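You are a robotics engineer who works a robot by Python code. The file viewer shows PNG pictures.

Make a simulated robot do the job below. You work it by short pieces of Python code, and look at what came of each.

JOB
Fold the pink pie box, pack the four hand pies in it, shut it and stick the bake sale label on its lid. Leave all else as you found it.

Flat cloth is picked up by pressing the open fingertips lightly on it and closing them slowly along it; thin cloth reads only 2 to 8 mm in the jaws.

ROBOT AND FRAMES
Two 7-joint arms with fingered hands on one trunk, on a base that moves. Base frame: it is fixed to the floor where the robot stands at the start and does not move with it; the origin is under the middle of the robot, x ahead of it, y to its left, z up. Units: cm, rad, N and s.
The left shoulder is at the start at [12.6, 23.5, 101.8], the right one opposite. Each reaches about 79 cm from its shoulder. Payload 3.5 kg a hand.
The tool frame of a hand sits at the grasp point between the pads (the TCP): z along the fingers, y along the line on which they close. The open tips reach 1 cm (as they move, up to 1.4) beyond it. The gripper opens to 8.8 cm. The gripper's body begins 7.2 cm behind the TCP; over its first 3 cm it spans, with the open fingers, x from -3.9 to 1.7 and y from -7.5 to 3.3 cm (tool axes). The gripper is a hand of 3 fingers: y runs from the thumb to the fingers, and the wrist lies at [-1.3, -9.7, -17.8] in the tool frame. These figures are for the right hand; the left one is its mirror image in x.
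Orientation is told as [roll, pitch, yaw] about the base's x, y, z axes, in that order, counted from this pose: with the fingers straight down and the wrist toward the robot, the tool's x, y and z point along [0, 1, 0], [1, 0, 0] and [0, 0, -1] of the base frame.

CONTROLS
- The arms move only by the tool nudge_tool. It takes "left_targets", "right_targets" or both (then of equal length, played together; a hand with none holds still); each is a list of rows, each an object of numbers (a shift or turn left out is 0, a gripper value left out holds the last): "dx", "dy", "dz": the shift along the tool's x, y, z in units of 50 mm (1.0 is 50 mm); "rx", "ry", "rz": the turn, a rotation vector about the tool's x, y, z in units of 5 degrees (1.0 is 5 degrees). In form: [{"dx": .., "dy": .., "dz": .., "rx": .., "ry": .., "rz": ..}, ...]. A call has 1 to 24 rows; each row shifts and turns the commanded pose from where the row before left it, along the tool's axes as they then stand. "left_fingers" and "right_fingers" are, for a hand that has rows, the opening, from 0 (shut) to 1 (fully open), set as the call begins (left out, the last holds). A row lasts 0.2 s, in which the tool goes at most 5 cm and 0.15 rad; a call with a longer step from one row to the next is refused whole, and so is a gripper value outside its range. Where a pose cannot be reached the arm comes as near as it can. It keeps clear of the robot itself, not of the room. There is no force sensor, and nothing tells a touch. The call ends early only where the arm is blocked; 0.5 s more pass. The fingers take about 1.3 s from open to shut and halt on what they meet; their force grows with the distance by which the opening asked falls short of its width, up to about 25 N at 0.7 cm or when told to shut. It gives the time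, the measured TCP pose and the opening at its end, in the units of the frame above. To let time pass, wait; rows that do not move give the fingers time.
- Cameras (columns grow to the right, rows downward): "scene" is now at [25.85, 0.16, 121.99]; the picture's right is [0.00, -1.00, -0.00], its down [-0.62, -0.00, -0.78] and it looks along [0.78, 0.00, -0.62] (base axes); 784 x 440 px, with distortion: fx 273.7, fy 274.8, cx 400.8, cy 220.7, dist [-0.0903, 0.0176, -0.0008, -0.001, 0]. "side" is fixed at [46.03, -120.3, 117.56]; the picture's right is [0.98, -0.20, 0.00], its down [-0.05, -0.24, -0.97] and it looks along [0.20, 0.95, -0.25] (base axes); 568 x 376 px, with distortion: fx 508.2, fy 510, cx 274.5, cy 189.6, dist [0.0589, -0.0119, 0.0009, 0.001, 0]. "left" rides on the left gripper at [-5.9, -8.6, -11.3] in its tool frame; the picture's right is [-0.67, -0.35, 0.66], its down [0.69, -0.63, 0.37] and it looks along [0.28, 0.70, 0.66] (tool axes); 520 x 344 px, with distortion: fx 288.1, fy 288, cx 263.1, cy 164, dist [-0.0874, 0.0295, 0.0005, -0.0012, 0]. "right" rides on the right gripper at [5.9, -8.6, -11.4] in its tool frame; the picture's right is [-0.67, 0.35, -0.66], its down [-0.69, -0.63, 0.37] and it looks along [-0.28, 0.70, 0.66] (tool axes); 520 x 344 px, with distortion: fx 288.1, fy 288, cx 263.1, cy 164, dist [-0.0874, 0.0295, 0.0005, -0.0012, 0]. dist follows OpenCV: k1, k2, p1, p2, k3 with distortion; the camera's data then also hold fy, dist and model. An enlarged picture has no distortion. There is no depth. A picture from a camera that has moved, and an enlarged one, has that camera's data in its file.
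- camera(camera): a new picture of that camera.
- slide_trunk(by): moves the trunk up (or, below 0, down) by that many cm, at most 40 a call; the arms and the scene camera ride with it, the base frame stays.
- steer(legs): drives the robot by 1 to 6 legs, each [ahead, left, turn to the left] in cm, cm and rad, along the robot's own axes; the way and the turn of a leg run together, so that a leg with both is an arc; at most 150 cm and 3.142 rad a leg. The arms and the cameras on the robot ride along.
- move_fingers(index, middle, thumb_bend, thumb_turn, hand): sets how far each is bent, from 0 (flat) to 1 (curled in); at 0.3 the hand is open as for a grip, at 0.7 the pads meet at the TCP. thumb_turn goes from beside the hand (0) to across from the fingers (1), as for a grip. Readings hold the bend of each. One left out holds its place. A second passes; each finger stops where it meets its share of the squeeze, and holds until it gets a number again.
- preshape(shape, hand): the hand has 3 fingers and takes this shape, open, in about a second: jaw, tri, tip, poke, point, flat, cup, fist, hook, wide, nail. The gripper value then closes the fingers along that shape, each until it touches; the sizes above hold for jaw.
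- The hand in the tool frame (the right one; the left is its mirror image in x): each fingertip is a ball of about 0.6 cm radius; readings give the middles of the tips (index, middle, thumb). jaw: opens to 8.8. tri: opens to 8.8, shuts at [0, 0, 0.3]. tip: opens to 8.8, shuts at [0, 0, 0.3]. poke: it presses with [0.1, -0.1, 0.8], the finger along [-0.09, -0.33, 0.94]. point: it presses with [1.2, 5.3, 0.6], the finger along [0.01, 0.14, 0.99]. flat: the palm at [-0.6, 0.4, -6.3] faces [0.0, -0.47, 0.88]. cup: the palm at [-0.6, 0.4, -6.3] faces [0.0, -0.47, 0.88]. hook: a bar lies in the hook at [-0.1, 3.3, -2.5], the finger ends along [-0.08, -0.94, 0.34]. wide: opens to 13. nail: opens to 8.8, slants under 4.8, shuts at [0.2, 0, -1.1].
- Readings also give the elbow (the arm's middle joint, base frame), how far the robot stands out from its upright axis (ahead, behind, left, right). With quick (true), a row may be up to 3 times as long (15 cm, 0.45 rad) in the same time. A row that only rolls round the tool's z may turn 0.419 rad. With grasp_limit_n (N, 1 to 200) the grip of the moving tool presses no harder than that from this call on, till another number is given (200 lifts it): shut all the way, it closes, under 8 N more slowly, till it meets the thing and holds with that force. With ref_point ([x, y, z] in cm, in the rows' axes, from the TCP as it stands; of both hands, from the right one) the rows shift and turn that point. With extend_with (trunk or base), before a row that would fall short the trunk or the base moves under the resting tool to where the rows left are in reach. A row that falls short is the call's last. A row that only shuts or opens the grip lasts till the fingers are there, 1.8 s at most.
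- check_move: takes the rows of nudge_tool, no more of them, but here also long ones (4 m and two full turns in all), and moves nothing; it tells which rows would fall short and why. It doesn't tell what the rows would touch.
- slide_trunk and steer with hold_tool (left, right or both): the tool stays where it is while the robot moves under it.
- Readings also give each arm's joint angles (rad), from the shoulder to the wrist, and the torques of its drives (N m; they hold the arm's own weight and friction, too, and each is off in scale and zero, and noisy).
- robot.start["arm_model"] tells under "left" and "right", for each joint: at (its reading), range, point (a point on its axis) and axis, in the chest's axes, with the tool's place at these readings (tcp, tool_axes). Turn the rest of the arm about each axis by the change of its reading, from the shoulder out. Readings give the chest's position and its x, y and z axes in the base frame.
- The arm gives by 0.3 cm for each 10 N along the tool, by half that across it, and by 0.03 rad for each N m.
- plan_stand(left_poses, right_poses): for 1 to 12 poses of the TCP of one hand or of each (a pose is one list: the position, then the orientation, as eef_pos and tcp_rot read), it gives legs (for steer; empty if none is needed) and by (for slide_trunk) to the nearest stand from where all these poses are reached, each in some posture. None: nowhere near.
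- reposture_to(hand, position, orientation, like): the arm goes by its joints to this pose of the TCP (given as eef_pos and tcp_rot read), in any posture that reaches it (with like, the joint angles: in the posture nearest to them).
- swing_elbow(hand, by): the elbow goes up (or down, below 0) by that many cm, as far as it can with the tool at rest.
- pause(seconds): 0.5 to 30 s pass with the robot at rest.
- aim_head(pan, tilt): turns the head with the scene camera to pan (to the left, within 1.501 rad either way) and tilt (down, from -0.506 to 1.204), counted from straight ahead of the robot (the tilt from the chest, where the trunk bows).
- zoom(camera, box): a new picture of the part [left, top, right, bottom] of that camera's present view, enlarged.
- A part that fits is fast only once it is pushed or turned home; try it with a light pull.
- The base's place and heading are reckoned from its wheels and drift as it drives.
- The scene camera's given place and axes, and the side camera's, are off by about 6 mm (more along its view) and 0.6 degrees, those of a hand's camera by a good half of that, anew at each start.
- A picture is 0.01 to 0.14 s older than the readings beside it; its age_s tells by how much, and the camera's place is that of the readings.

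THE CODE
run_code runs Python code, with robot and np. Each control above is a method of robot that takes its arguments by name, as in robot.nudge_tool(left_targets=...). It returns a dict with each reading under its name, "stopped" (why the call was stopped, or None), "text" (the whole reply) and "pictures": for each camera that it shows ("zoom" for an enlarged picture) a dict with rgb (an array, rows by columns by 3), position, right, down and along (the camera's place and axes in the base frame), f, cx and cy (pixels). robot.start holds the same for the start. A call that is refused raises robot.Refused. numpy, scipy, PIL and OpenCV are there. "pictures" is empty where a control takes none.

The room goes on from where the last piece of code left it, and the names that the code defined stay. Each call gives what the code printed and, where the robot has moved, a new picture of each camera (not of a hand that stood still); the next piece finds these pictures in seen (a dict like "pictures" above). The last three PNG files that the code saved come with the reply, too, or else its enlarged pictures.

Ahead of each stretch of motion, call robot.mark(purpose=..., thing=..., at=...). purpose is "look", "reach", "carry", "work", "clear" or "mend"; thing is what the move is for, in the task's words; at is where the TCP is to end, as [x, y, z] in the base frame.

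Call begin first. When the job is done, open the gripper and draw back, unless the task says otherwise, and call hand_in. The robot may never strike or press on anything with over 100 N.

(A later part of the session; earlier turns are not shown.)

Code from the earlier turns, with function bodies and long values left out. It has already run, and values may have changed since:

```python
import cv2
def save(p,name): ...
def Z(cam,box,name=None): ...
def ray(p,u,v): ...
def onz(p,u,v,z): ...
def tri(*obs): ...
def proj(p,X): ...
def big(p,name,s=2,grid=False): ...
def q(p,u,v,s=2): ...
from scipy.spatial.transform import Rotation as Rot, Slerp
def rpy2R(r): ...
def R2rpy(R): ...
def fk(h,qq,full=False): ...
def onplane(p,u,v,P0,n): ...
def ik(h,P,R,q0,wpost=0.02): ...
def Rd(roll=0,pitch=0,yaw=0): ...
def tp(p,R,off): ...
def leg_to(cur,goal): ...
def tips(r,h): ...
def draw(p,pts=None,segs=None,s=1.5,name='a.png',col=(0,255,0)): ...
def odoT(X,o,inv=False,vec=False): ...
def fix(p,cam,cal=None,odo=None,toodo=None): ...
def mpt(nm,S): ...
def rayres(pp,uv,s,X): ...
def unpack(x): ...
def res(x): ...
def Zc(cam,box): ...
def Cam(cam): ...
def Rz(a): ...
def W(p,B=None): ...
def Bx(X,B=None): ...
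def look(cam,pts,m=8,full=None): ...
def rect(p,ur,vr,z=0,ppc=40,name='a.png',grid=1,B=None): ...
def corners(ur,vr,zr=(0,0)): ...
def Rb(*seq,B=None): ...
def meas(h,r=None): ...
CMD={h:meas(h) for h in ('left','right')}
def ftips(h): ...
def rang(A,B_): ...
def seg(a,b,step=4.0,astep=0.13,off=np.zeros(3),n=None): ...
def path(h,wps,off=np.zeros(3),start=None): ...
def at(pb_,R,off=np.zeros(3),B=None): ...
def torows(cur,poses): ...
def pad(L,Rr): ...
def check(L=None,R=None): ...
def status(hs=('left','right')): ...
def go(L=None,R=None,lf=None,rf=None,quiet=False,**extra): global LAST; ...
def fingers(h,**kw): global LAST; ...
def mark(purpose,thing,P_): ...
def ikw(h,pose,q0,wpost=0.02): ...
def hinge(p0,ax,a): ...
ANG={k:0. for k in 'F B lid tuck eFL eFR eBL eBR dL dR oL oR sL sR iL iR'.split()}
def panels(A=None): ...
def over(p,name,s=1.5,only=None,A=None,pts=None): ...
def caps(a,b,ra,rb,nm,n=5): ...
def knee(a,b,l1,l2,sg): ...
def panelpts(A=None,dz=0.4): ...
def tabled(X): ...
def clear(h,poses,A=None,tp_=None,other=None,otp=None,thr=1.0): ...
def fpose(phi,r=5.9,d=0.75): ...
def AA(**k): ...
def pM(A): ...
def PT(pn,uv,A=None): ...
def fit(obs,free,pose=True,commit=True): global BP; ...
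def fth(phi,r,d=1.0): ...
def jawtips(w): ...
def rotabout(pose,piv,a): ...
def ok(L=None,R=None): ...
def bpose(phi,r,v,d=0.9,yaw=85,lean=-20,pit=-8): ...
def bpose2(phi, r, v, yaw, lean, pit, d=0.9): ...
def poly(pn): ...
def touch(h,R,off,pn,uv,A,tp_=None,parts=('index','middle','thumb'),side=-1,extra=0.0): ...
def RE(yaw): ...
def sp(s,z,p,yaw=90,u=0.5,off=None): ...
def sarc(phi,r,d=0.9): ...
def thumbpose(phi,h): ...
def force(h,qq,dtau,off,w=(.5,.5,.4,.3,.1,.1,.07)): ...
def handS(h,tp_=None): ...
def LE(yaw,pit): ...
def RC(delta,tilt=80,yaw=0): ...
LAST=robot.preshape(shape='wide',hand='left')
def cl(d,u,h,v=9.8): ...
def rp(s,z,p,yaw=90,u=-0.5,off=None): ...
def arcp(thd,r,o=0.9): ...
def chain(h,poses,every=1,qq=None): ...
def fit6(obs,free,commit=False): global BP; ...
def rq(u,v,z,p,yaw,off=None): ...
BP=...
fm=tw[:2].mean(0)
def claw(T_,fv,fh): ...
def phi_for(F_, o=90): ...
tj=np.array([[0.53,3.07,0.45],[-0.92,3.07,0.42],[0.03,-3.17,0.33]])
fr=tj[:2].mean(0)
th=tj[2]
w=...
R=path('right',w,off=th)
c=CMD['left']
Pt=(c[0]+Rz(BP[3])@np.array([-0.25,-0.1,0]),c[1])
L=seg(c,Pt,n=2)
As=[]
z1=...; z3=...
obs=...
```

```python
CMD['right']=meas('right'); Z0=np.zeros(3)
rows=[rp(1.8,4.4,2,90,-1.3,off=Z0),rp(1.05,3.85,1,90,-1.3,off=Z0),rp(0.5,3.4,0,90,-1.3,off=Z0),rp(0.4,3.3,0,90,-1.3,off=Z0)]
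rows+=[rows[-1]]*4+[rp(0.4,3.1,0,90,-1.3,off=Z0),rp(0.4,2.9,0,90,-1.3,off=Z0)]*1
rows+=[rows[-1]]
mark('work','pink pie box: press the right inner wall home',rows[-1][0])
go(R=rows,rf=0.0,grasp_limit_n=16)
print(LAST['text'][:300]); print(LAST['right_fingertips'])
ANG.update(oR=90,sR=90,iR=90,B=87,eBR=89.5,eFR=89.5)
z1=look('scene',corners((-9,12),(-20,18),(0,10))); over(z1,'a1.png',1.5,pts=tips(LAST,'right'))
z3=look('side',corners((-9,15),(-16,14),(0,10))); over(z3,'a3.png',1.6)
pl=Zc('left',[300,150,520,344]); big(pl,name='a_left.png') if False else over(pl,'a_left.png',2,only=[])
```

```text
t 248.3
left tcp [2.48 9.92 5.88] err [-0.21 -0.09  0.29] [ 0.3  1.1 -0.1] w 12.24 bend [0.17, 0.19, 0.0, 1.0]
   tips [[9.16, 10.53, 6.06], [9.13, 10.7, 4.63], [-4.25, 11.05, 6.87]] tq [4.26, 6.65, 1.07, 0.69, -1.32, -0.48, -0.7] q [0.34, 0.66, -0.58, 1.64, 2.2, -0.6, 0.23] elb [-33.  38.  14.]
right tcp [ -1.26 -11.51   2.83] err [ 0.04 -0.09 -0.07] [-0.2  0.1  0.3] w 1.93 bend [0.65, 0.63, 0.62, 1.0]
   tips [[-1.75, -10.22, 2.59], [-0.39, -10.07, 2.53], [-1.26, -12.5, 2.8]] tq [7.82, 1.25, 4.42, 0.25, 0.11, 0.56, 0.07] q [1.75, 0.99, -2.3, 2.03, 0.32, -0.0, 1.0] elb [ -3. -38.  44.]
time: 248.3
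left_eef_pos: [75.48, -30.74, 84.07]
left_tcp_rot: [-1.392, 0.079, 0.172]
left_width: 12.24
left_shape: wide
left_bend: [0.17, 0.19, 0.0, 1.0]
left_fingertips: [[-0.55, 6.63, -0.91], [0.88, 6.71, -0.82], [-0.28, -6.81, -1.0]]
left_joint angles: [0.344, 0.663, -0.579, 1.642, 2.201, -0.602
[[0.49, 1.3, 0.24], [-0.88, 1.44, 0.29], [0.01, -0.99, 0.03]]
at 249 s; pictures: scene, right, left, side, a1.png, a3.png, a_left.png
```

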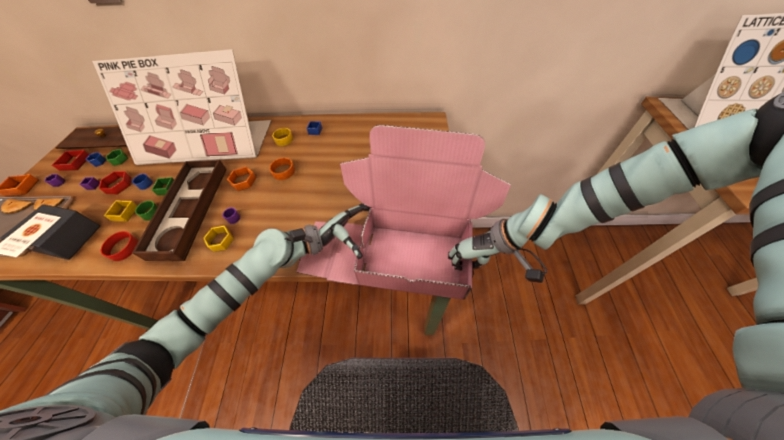

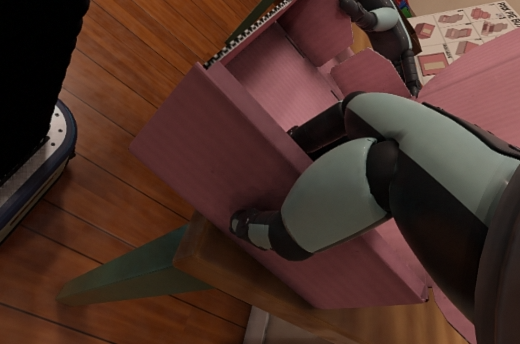

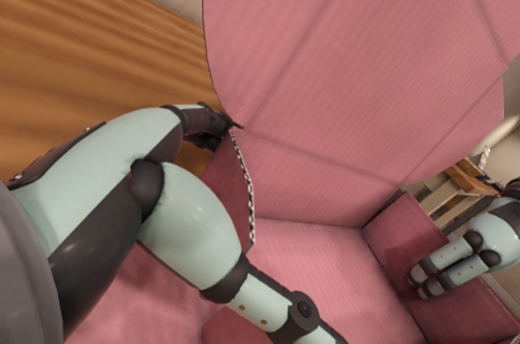

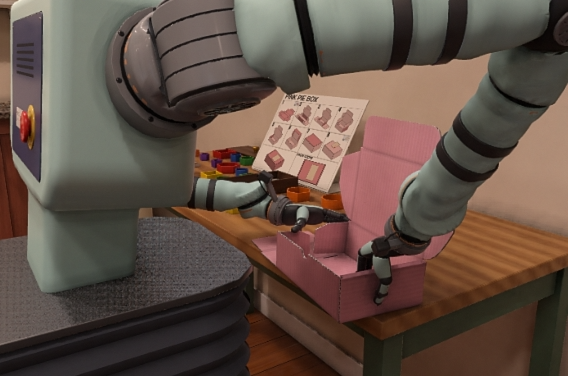

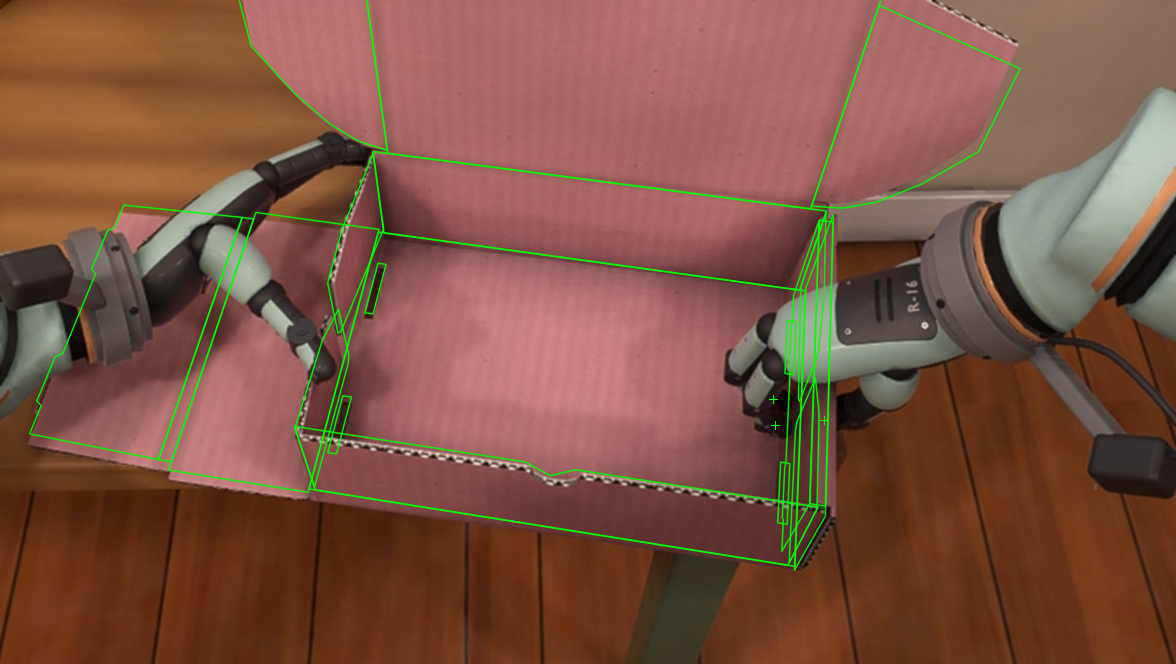

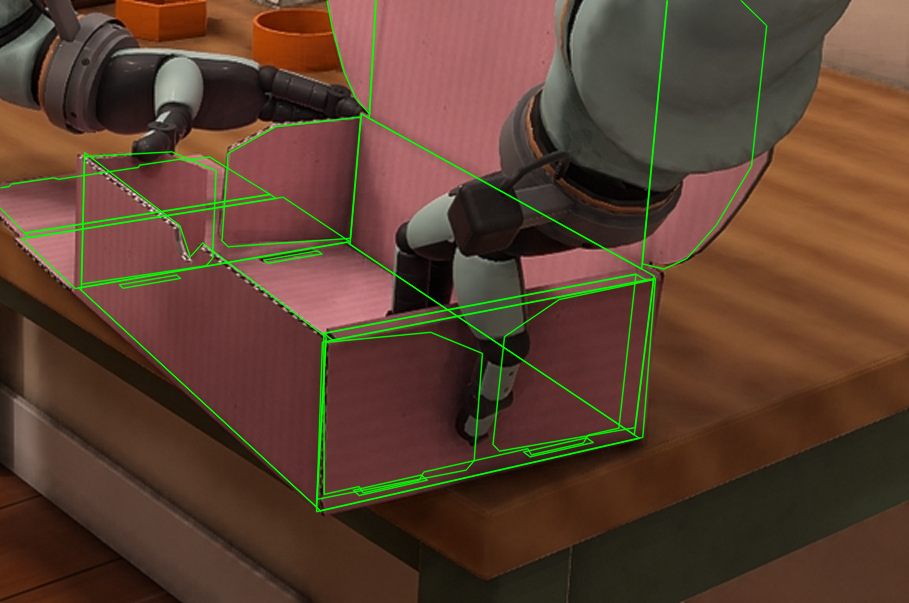

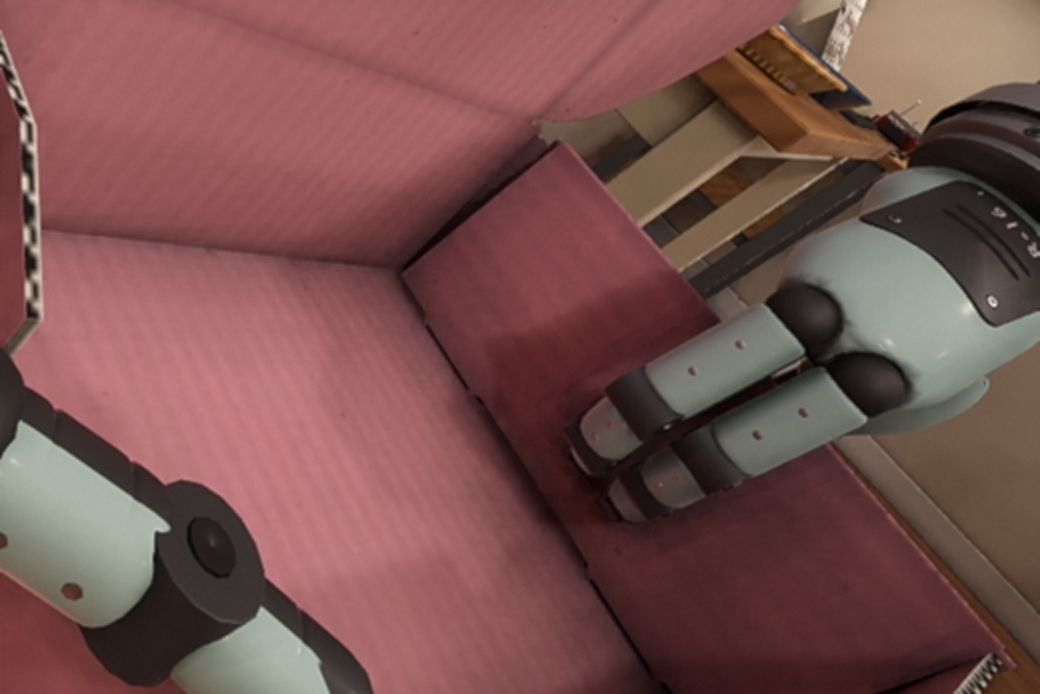

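```python
print(LAST['text'][300:])
zl=look('left',corners((-7,7),(-11.5,-10.5),(0,1)),m=5); over(zl,'a1.png',2,only=[])
zs=look('scene',corners((-8,8),(-12,-9),(0,7)),m=3); over(zs,'a2.png',1.3,only=[])
zr=Zc('right',[120,40,300,200]); over(zr,'a3.png',1.6,only=[])
```

```text
, 0.229]
left_joint torques: [4.26, 6.65, 1.07, 0.69, -1.32, -0.48, -0.7]
left_elbow: [34.73, -10.06, 92.42]
right_eef_pos: [76.09, -52.49, 81.02]
right_tcp_rot: [0.001, 0.004, 1.777]
right_width: 1.93
right_shape: jaw
right_bend: [0.65, 0.63, 0.62, 1.0]
right_fingertips: [[0.49, 1.3, 0.24], [-0.88, 1.44, 0.29], [0.01, -0.99, 0.03]]
right_joint angles: [1.751, 0.986, -2.3, 2.028, 0.323, -0.002, 1.005]
right_joint torques: [7.82, 1.25, 4.42, 0.25, 0.11, 0.56, 0.07]
right_elbow: [79.83, -78.45, 122.12]
right joints allow a turn about the tool's z of: [1.92, -2.967]
trunk travel left (down, up): [-23.9, 21.6]
robot x, y, heading: [35.68, -52.98, 0.361]
stands out: [53.0, 25.2, 48.3, 46.8]
chest position: [36.83, -52.85, 116.2]
chest axes: [[0.9289, 0.3484, -0.1251], [-0.3511, 0.9363, 0.001], [0.1174, 0.043, 0.9921]]
head pan, tilt: [-0.002, 0.848]
at 249 s; pictures: a1.png, a2.png, a3.png
```

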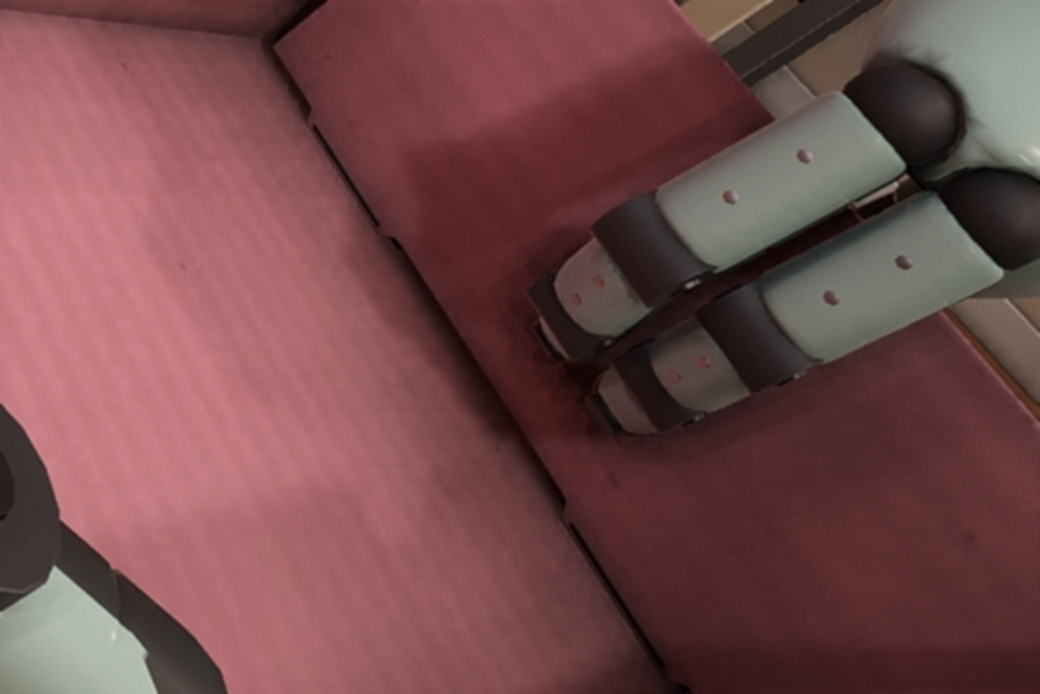

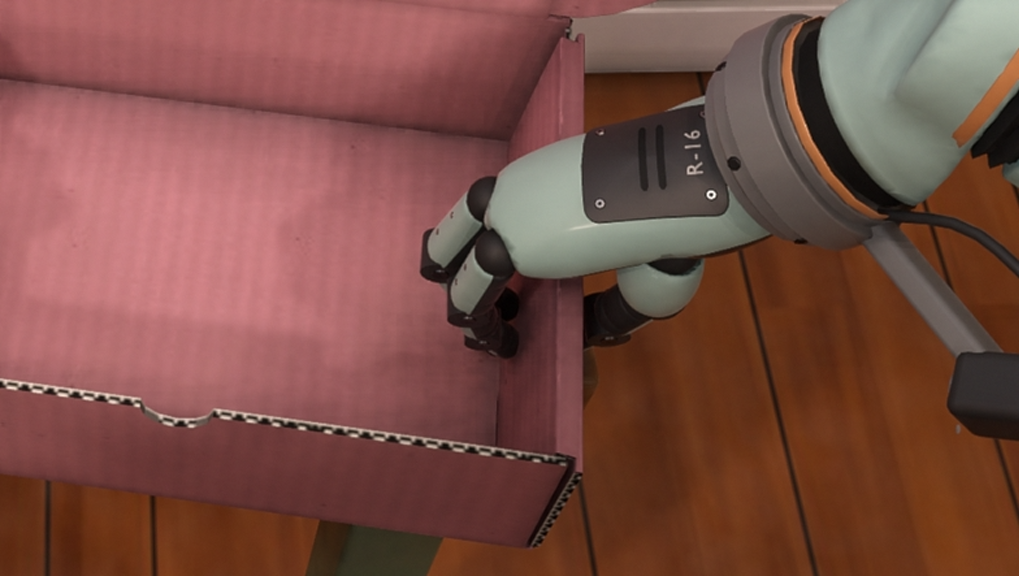

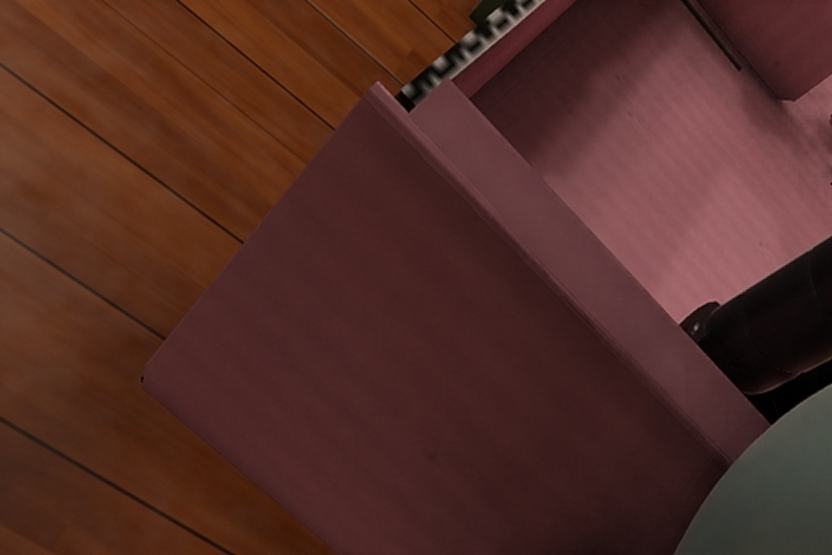

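```python
def show(p,name,s=2,gain=1.0,gam=1.0):
    im=(255*np.clip((p['rgb']/255.*gain),0,1)**gam).astype(np.uint8); im=cv2.resize(im,None,fx=s,fy=s,interpolation=cv2.INTER_CUBIC)
    from PIL import Image; Image.fromarray(im).save(name)
full=Cam('left')
za=look('left',corners((1.8,6.3),(-11.2,-10.7),(0,0.6)),m=4,full=full); show(za,'a1.png',2,1.5,0.8)
zb=look('left',corners((-6.3,-1.8),(-11.2,-10.7),(0,0.6)),m=4,full=full); show(zb,'a2.png',2,1.8,0.8)
zc=look('side',corners((-8,-6.5),(-12.3,-10.5),(5.5,7.8)),m=8); show(zc,'a3.png',1.6,1.5,0.8)
```

```text
at 249 s; pictures: a1.png, a2.png, a3.png
```

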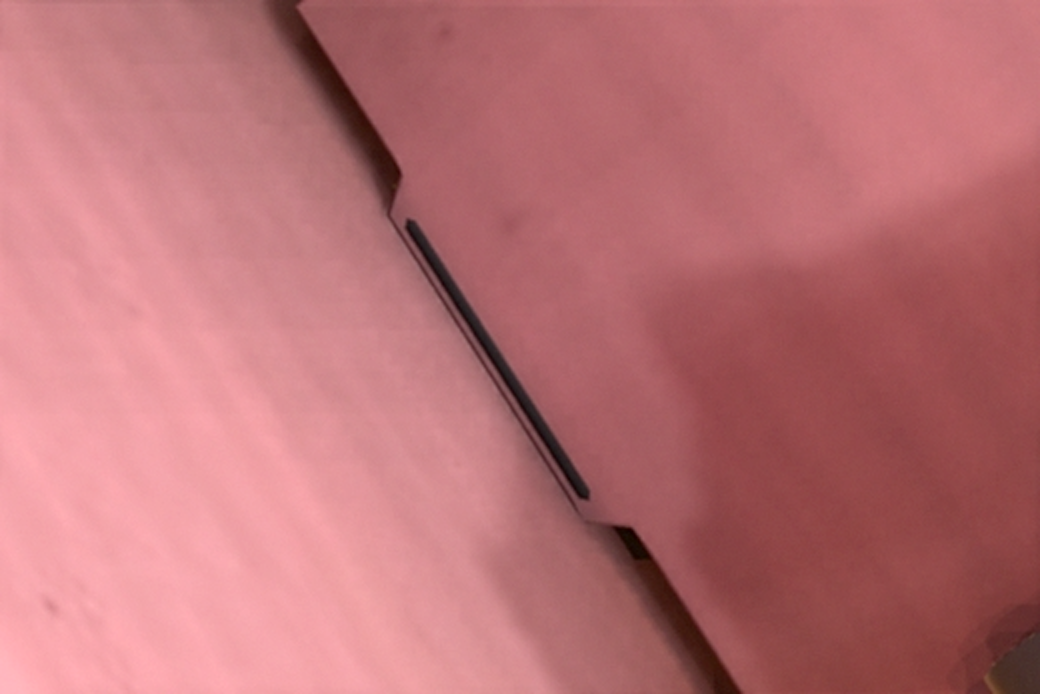

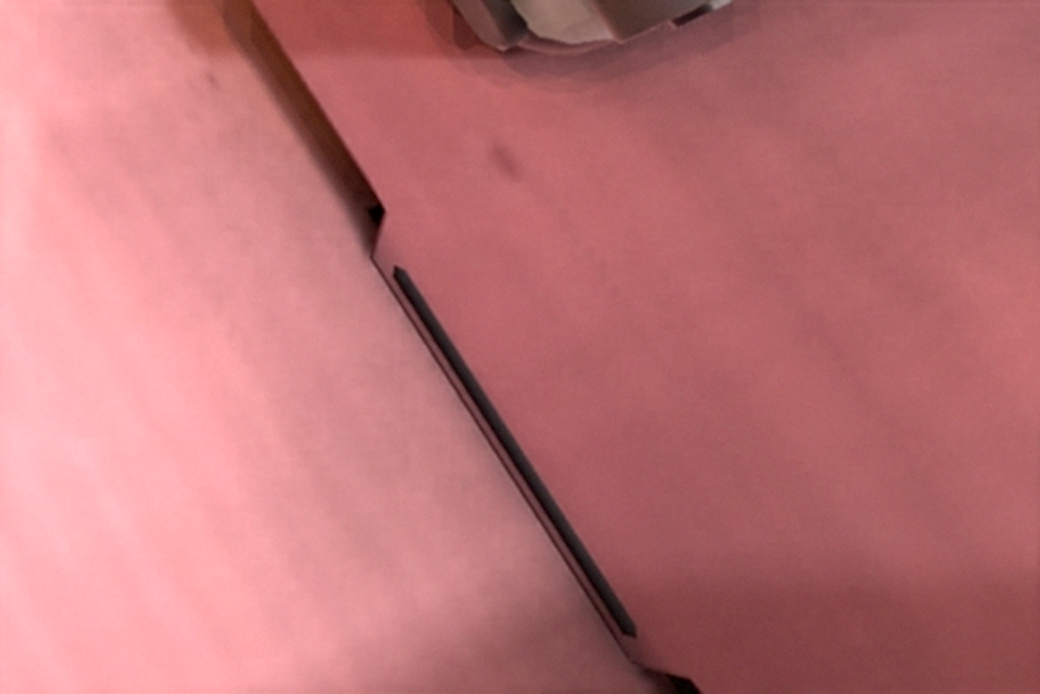

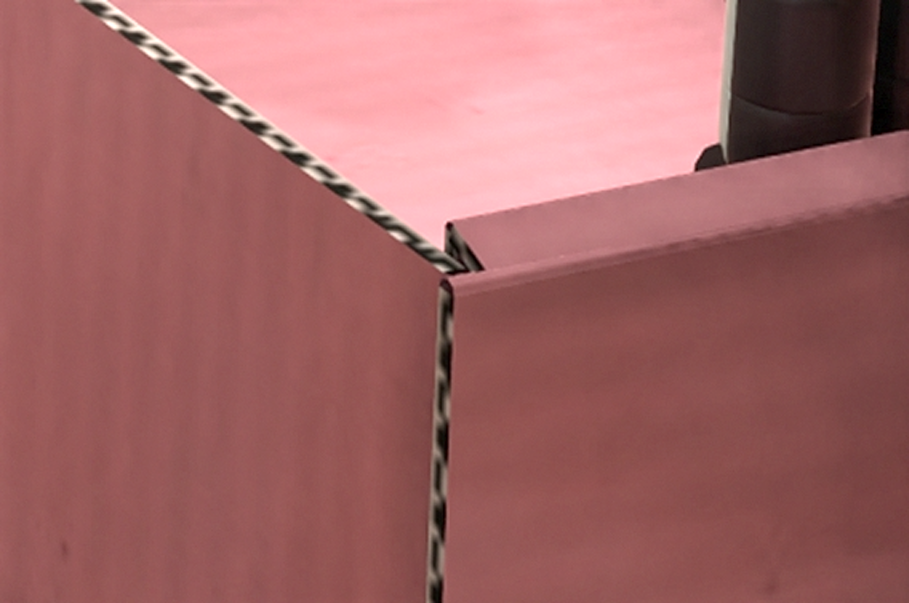

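```python
print(zc['f'], np.linalg.norm(zc['position']-W([-7.5,-11.5,7])))
zr2=Zc('right',[170,45,250,110]); show(zr2,'a3.png',1.8,2.0,0.8)
zs2=look('scene',corners((-8,-6.5),(-12.3,-10.5),(5.5,7.8)),m=4); show(zs2,'a2.png',1.2,1.3,0.8)
zl2=look('left',corners((6.5,8),(-12.3,-10.5),(5.5,7.8)),m=8); show(zl2,'a1.png',1.6,1.3,0.8)
```

```text
5275.5 78.23709928796386
at 249 s; pictures: a3.png, a2.png, a1.png
```

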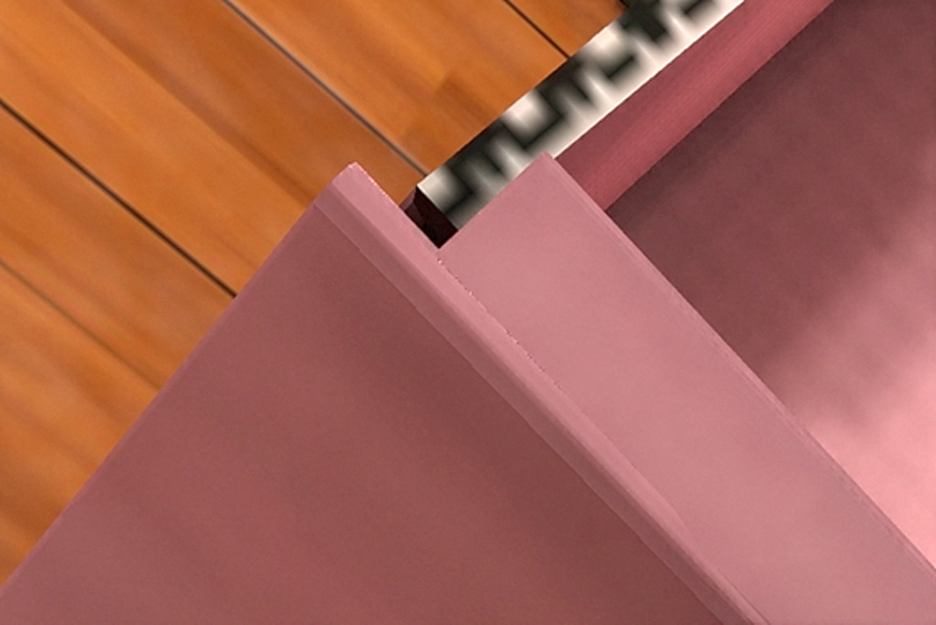

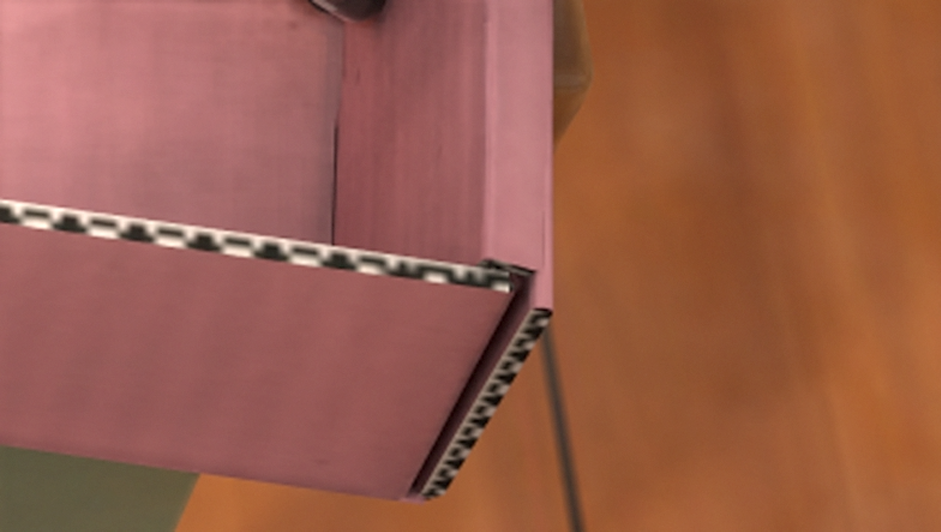

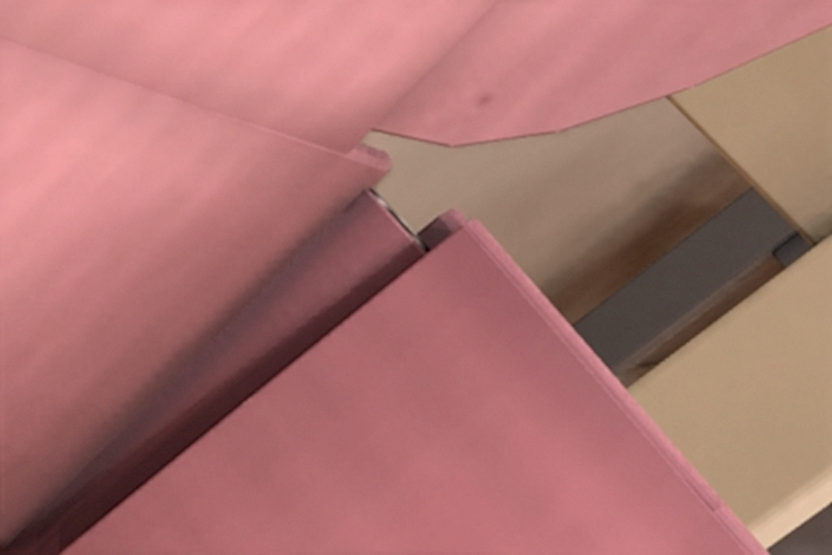

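```python
c=CMD['right']; print(Bx(c[0]))
rows=[c]*2+[rp(0.42,2.55,1.5,90,-1.3,off=Z0),rp(0.44,2.2,3,90,-1.3,off=Z0),rp(0.46,1.9,4,90,-1.3,off=Z0)]; rows+=[rows[-1]]
mark('work','pink pie box: press the right wall top down',rows[-1][0])
tq0=np.array(LAST['right_joint torques'])
go(R=rows,rf=0.0,grasp_limit_n=4)
print(LAST['right_fingertips'],force('right',np.array(LAST['right_joint angles']),np.array(LAST['right_joint torques'])-tq0,Z0))
def tabsR():
    full=Cam('left')
    za=look('left',corners((1.8,6.3),(-11.2,-10.7),(0,0.6)),m=4,full=full); show(za,'a1.png',1.5,1.5,0.8)
    zc=look('side',corners((-8,3),(-12.3,-10.5),(2,9)),m=6); show(zc,'a3.png',1.6,1.5,0.8)
    zs=look('scene',corners((-8,8),(-13,-9),(0,8)),m=3); show(zs,'a2.png',1.3)
tabsR()
```

```text
[ -1.3  -11.42   2.9 ]
t 250.4
left tcp [ 2.43 10.11  6.06] err [-0.26  0.1   0.47] [ 0.2  1.5 -0.2] w 12.24 bend [0.17, 0.19, 0.0, 1.0]
   tips [[9.12, 10.71, 6.19], [9.08, 10.87, 4.77], [-4.26, 11.25, 6.92]] tq [2.98, 6.72, 0.68, -0.65, -1.8, -0.57, -0.97] q [0.35, 0.67, -0.59, 1.65, 2.2, -0.59, 0.24] elb [-33.  39.  14.]
right tcp [ -1.25 -11.35   1.91] err [0.05 0.01 0.01] [-0.3 -0.1  0.4] w 1.72 bend [0.64, 0.64, 0.63, 1.0]
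   tips [[-1.78, -10.07, 1.74], [-0.38, -9.89, 1.71], [-1.21, -12.5, 1.63]] tq [7.96, 1.82, 3.72, 0.37, 0.04, 0.12, 0.01] q [1.63, 1.04, -2.21, 2.0, 0.27, 0.03, 0.95] elb [ -3. -40.  42.]
[[0.52, 1.27, 0.25], [-0.88, 1.44, 0.29], [-0.04, -1.17, 0.21]] (array([-0.13 ,  2.069,  0.382]), array([ 0.43, -0.09,  0.05,  0.65, -0.03, -0.17, -0.02]))
at 250 s; pictures: scene, right, side, a1.png, a3.png, a2.png
```

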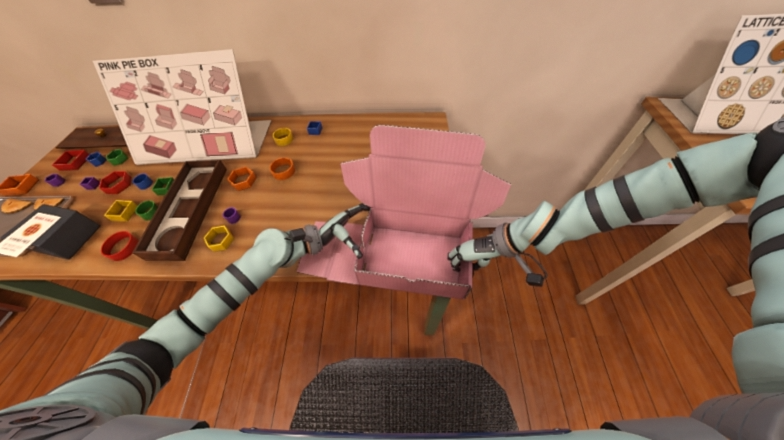

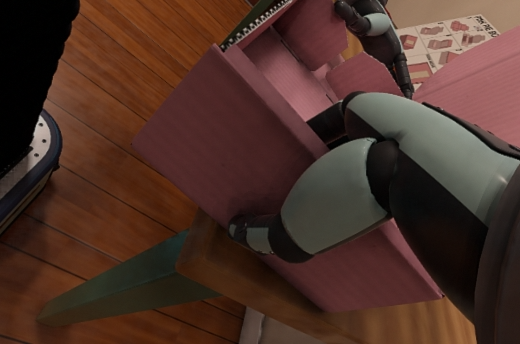

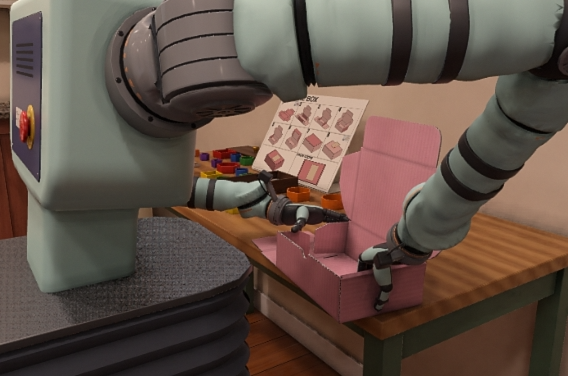

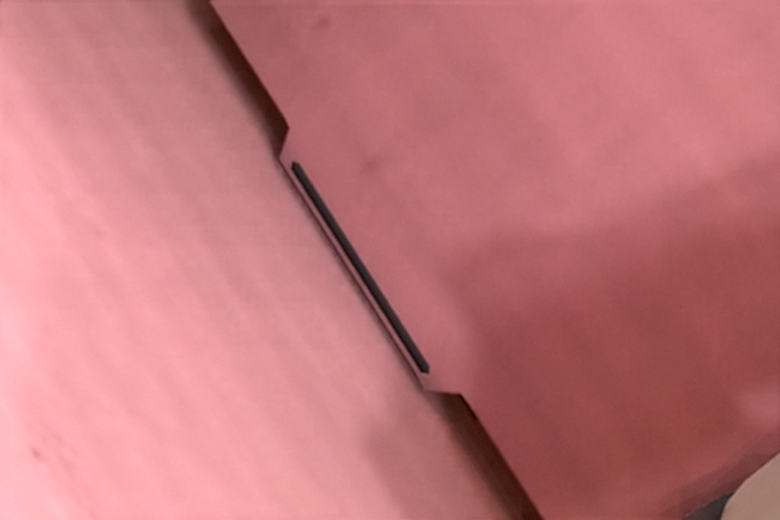

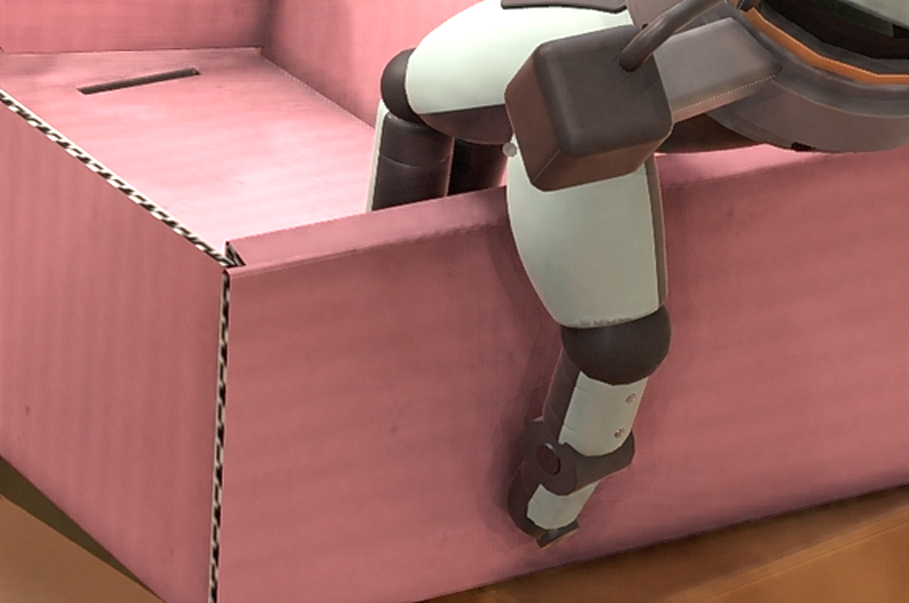

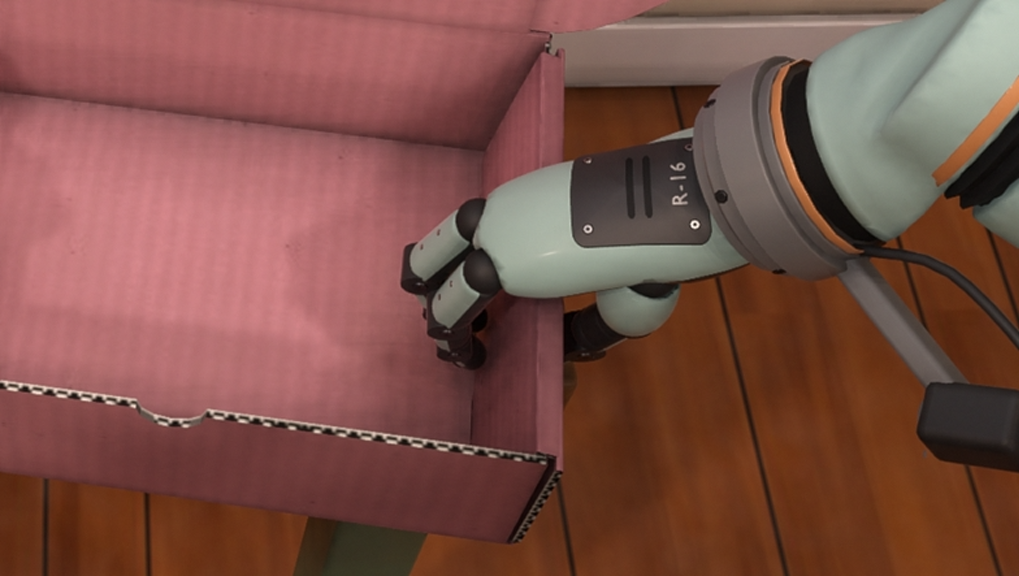

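```python
full=Cam('left')
za=look('left',corners((2.0,3.4),(-11.2,-10.7),(0,0.5)),m=2,full=full); show(za,'a1.png',1.8,1.6,0.7)
zs=look('scene',corners((-6.3,-2),(-11.5,-10.5),(0,0.6)),m=2); show(zs,'a2.png',1.3,1.5,0.8)
zs=look('scene',corners((2,6.3),(-11.5,-10.5),(0,0.6)),m=2); show(zs,'a3.png',1.3,1.5,0.8)
```

```text
at 250 s; pictures: a1.png, a2.png, a3.png
```

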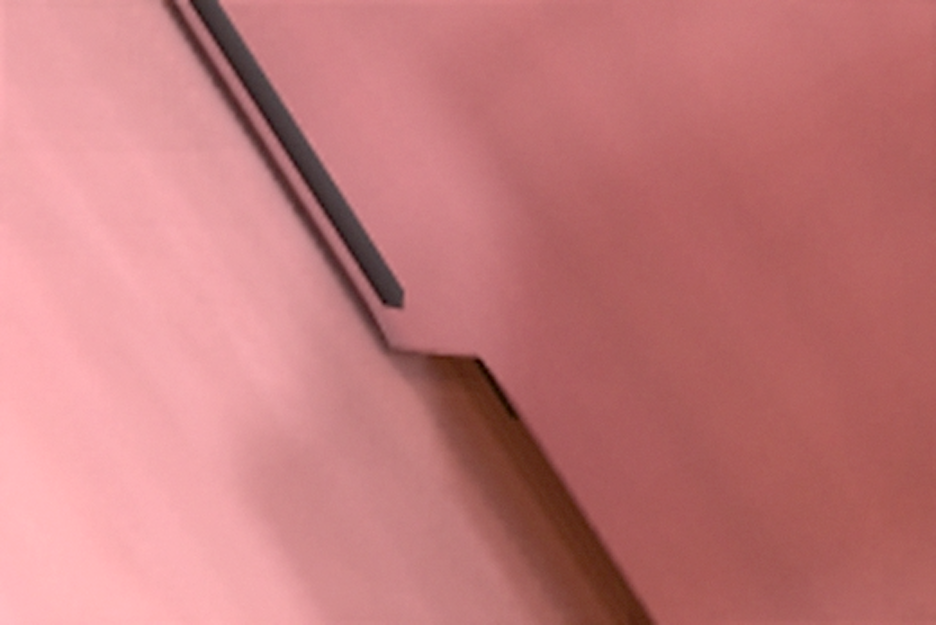

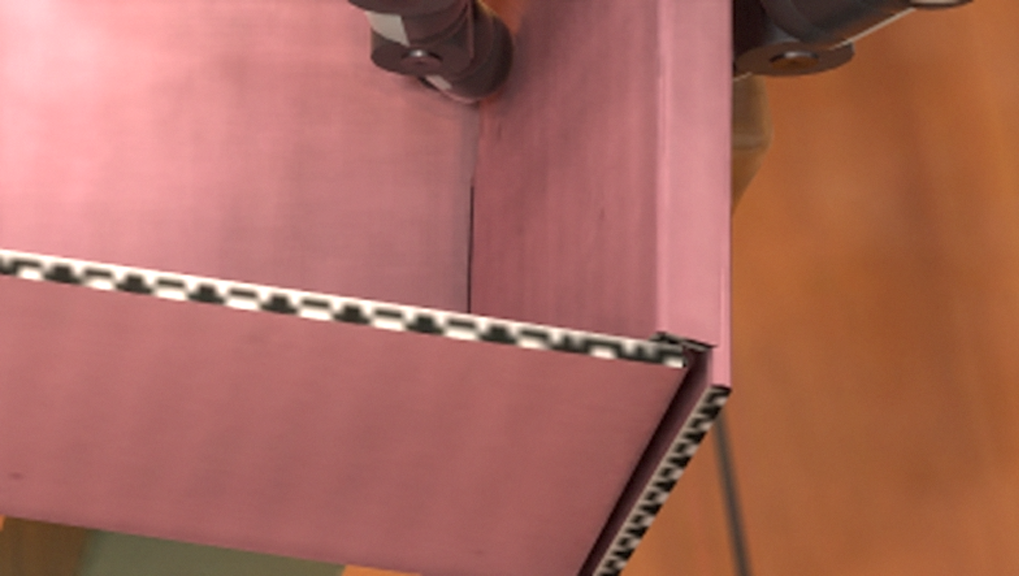

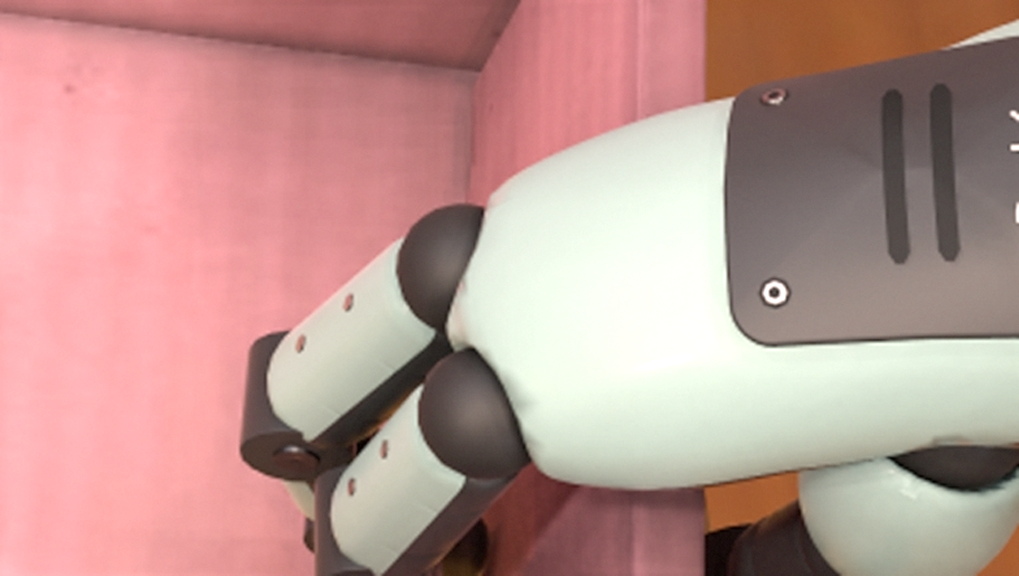

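```python
c=CMD['right']
rows=[rp(0.4,1.7,2,90,-1.3,off=Z0),rp(0.35,1.5,0,90,-1.3,off=Z0)]; rows+=[rows[-1]]*5
mark('work','pink pie box: press the right inner wall out',rows[-1][0])
go(R=rows,rf=0.0,grasp_limit_n=200)
print(LAST['right_fingertips'])
tabsR()
```

```text
t 252.1
left tcp [ 2.43 10.08  6.08] err [-0.26  0.07  0.49] [ 0.2  1.5 -0.2] w 12.25 bend [0.17, 0.19, 0.0, 1.0]
   tips [[9.11, 10.67, 6.21], [9.08, 10.84, 4.79], [-4.2, 11.1, 6.9]] tq [2.64, 5.81, 0.49, -0.42, -1.59, -0.97, -1.0] q [0.35, 0.67, -0.59, 1.64, 2.2, -0.6, 0.24] elb [-33.  39.  14.]
right tcp [ -1.32 -11.55   1.59] err [-0.02 -0.08  0.09] [ 0.1 -0.2  0.3] w 1.14 bend [0.7, 0.69, 0.65, 1.0]
   tips [[-1.48, -10.73, 1.48], [-0.41, -10.64, 1.3], [-1.18, -12.35, 1.42]] tq [7.66, 1.01, 4.1, -0.37, -0.01, -0.09, -0.09] q [1.7, 0.98, -2.27, 2.0, 0.31, -0.01, 0.99] elb [ -3. -38.  43.]
[[0.16, 0.82, 0.11], [-0.91, 0.91, 0.29], [-0.13, -0.8, 0.17]]
at 252 s; pictures: scene, right, side, a1.png, a3.png, a2.png
```

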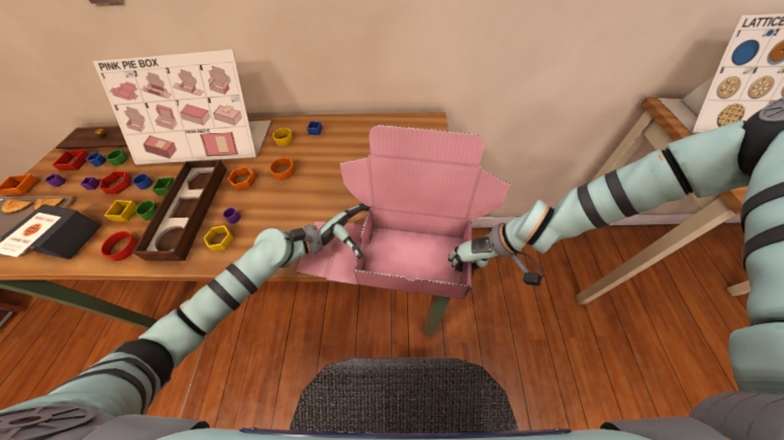

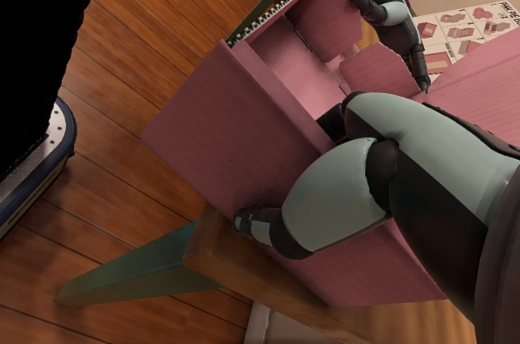

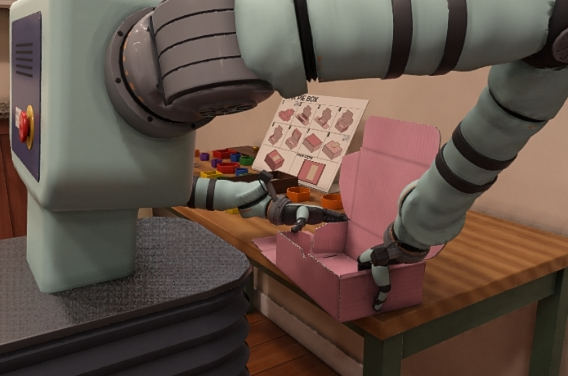

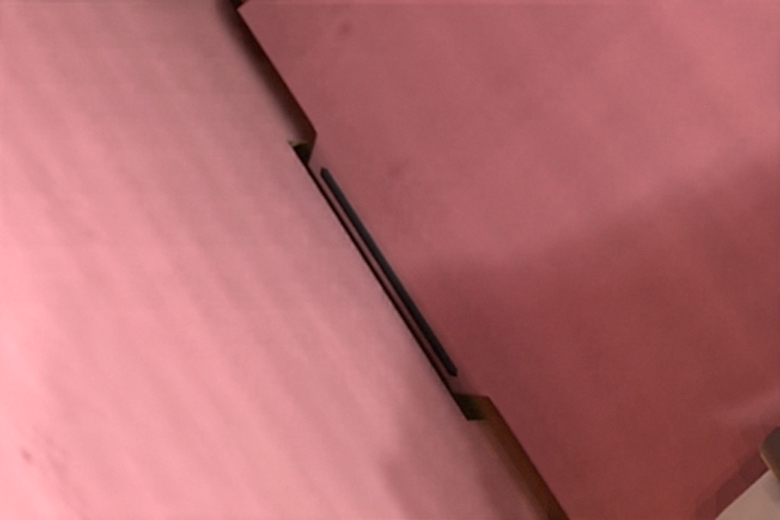

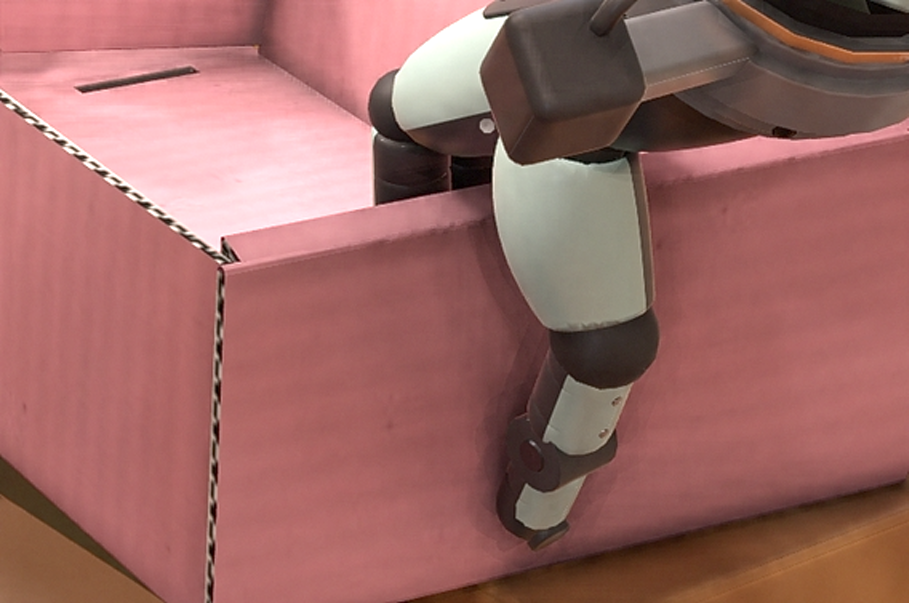

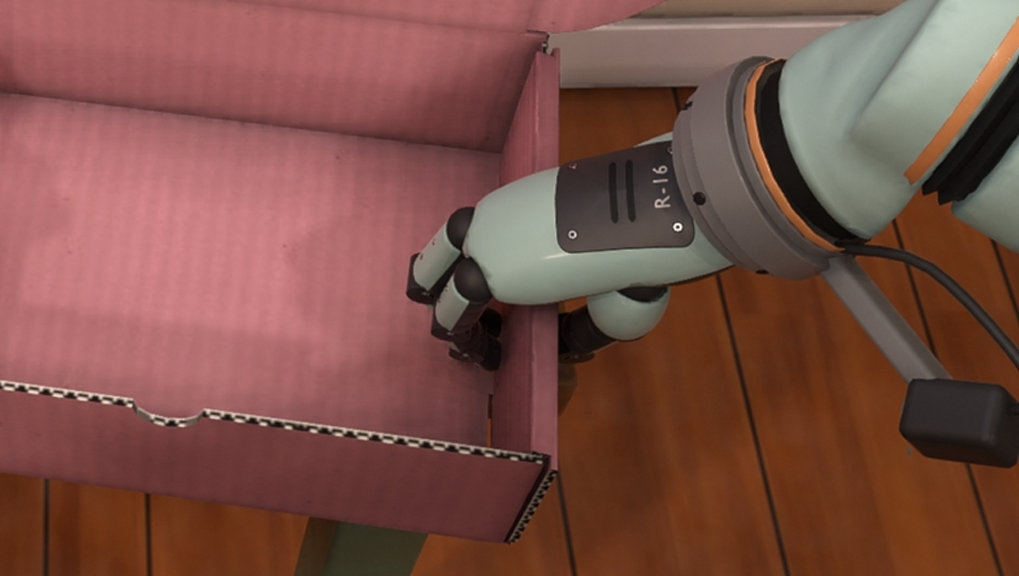

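```python
z1=look('scene',corners((-9,12),(-20,18),(0,10))); z3=look('side',corners((-9,15),(-16,14),(0,10)))
over(z1,'a1.png',1.5,pts=tips(LAST,'right')); over(z3,'a3.png',1.6)
TS=np.array([[-0.5,0.6,0.3],[0.9,0.6,0.3],[0,-0.7,0.3]]); fs=TS[:2].mean(0)
c=CMD['left']; F0=Bx(c[0]+c[1]@fm); print(F0)
La=path('left',[(at(F0+[0.3,0.3,0.1],RC(10,80,-3),fm),1.5),(at([9.8,16.2,5.6],RC(12,78,-5),fm),3)],off=fm)
RP=Rb('y',-35,'z',-72)
def mid(Ra,Rb_,t): return Ra@Rot.from_rotvec(t*Rot.from_matrix(Ra.T@Rb_).as_rotvec()).as_matrix()
R1=La[-1][1]
Lb=path('left',[(at([1,16,9],mid(R1,RP,0.1)),3),(at([0.5,13,12.5],mid(R1,RP,0.3)),4),(at([2,0,12.5],mid(R1,RP,0.8)),4.5),(at([4.5,-10.8,9.6],RP,fs),4)],start=La[-1])
print(len(La),len(Lb))
clear('left',La[1:],thr=0.8); print('-'); clear('left',Lb[:3],thr=1.0); print('-'); clear('left',Lb[2:]+[at([4.5,-11.1,7.9],RP,fs)],tp_=TS,thr=1.5)
chain('left',La+Lb,2); ok(La+Lb+[at([4.5,-11.1,7.4],RP,fs)])
```

```text
[ 9.823 11.031  5.2  ]
3 15
-
  left 1 {'index/dL': 0.86}
  left 2 {'middle/dL': 0.15, 'index/dL': 0.27}
-
  left 11 {'index/other palm': 2.39}
  left 12 {'thumb/sR': 1.46, 'index/other palm': 1.71}
  left 13 {'index/sR': 0.22, 'middle/sR': 0.25, 'thumb/sR': 0.31, 'middle/iR': 1.0, 'thumb/iR': 1.13, 'index/other palm': 1.49}
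0 [ 0.42  0.71 -0.63  1.61  2.22 -0.63  0.36] 0.0 0.0
2 [ 0.42  0.81 -0.58  1.56  2.35 -0.8   0.37] 0.0 0.0
4 [ 0.38  0.85 -0.52  1.66  2.34 -0.82  0.28] 0.0 0.0
6 [ 0.41  0.85 -0.51  1.75  2.25 -0.82  0.19] 0.0 0.0
8 [ 0.45  0.81 -0.52  1.8   2.14 -0.81  0.09] 0.0 0.0
10 [ 0.5   0.73 -0.56  1.82  2.01 -0.81 -0.03] 0.0 0.0
12 [ 0.56  0.65 -0.6   1.82  1.89 -0.81 -0.14] 0.0 0.0
14 [ 0.62  0.57 -0.65  1.81  1.76 -0.82 -0.25] 0.0 0.0
16 [ 0.7   0.39 -0.75  1.68  1.59 -0.79 -0.41] 0.0 0.0
17 [ 0.74  0.29 -0.79  1.6   1.53 -0.77 -0.5 ] 0.0 0.0
check n=19: every row is in reach
at 252 s; pictures: scene, side, a1.png, a3.png
```

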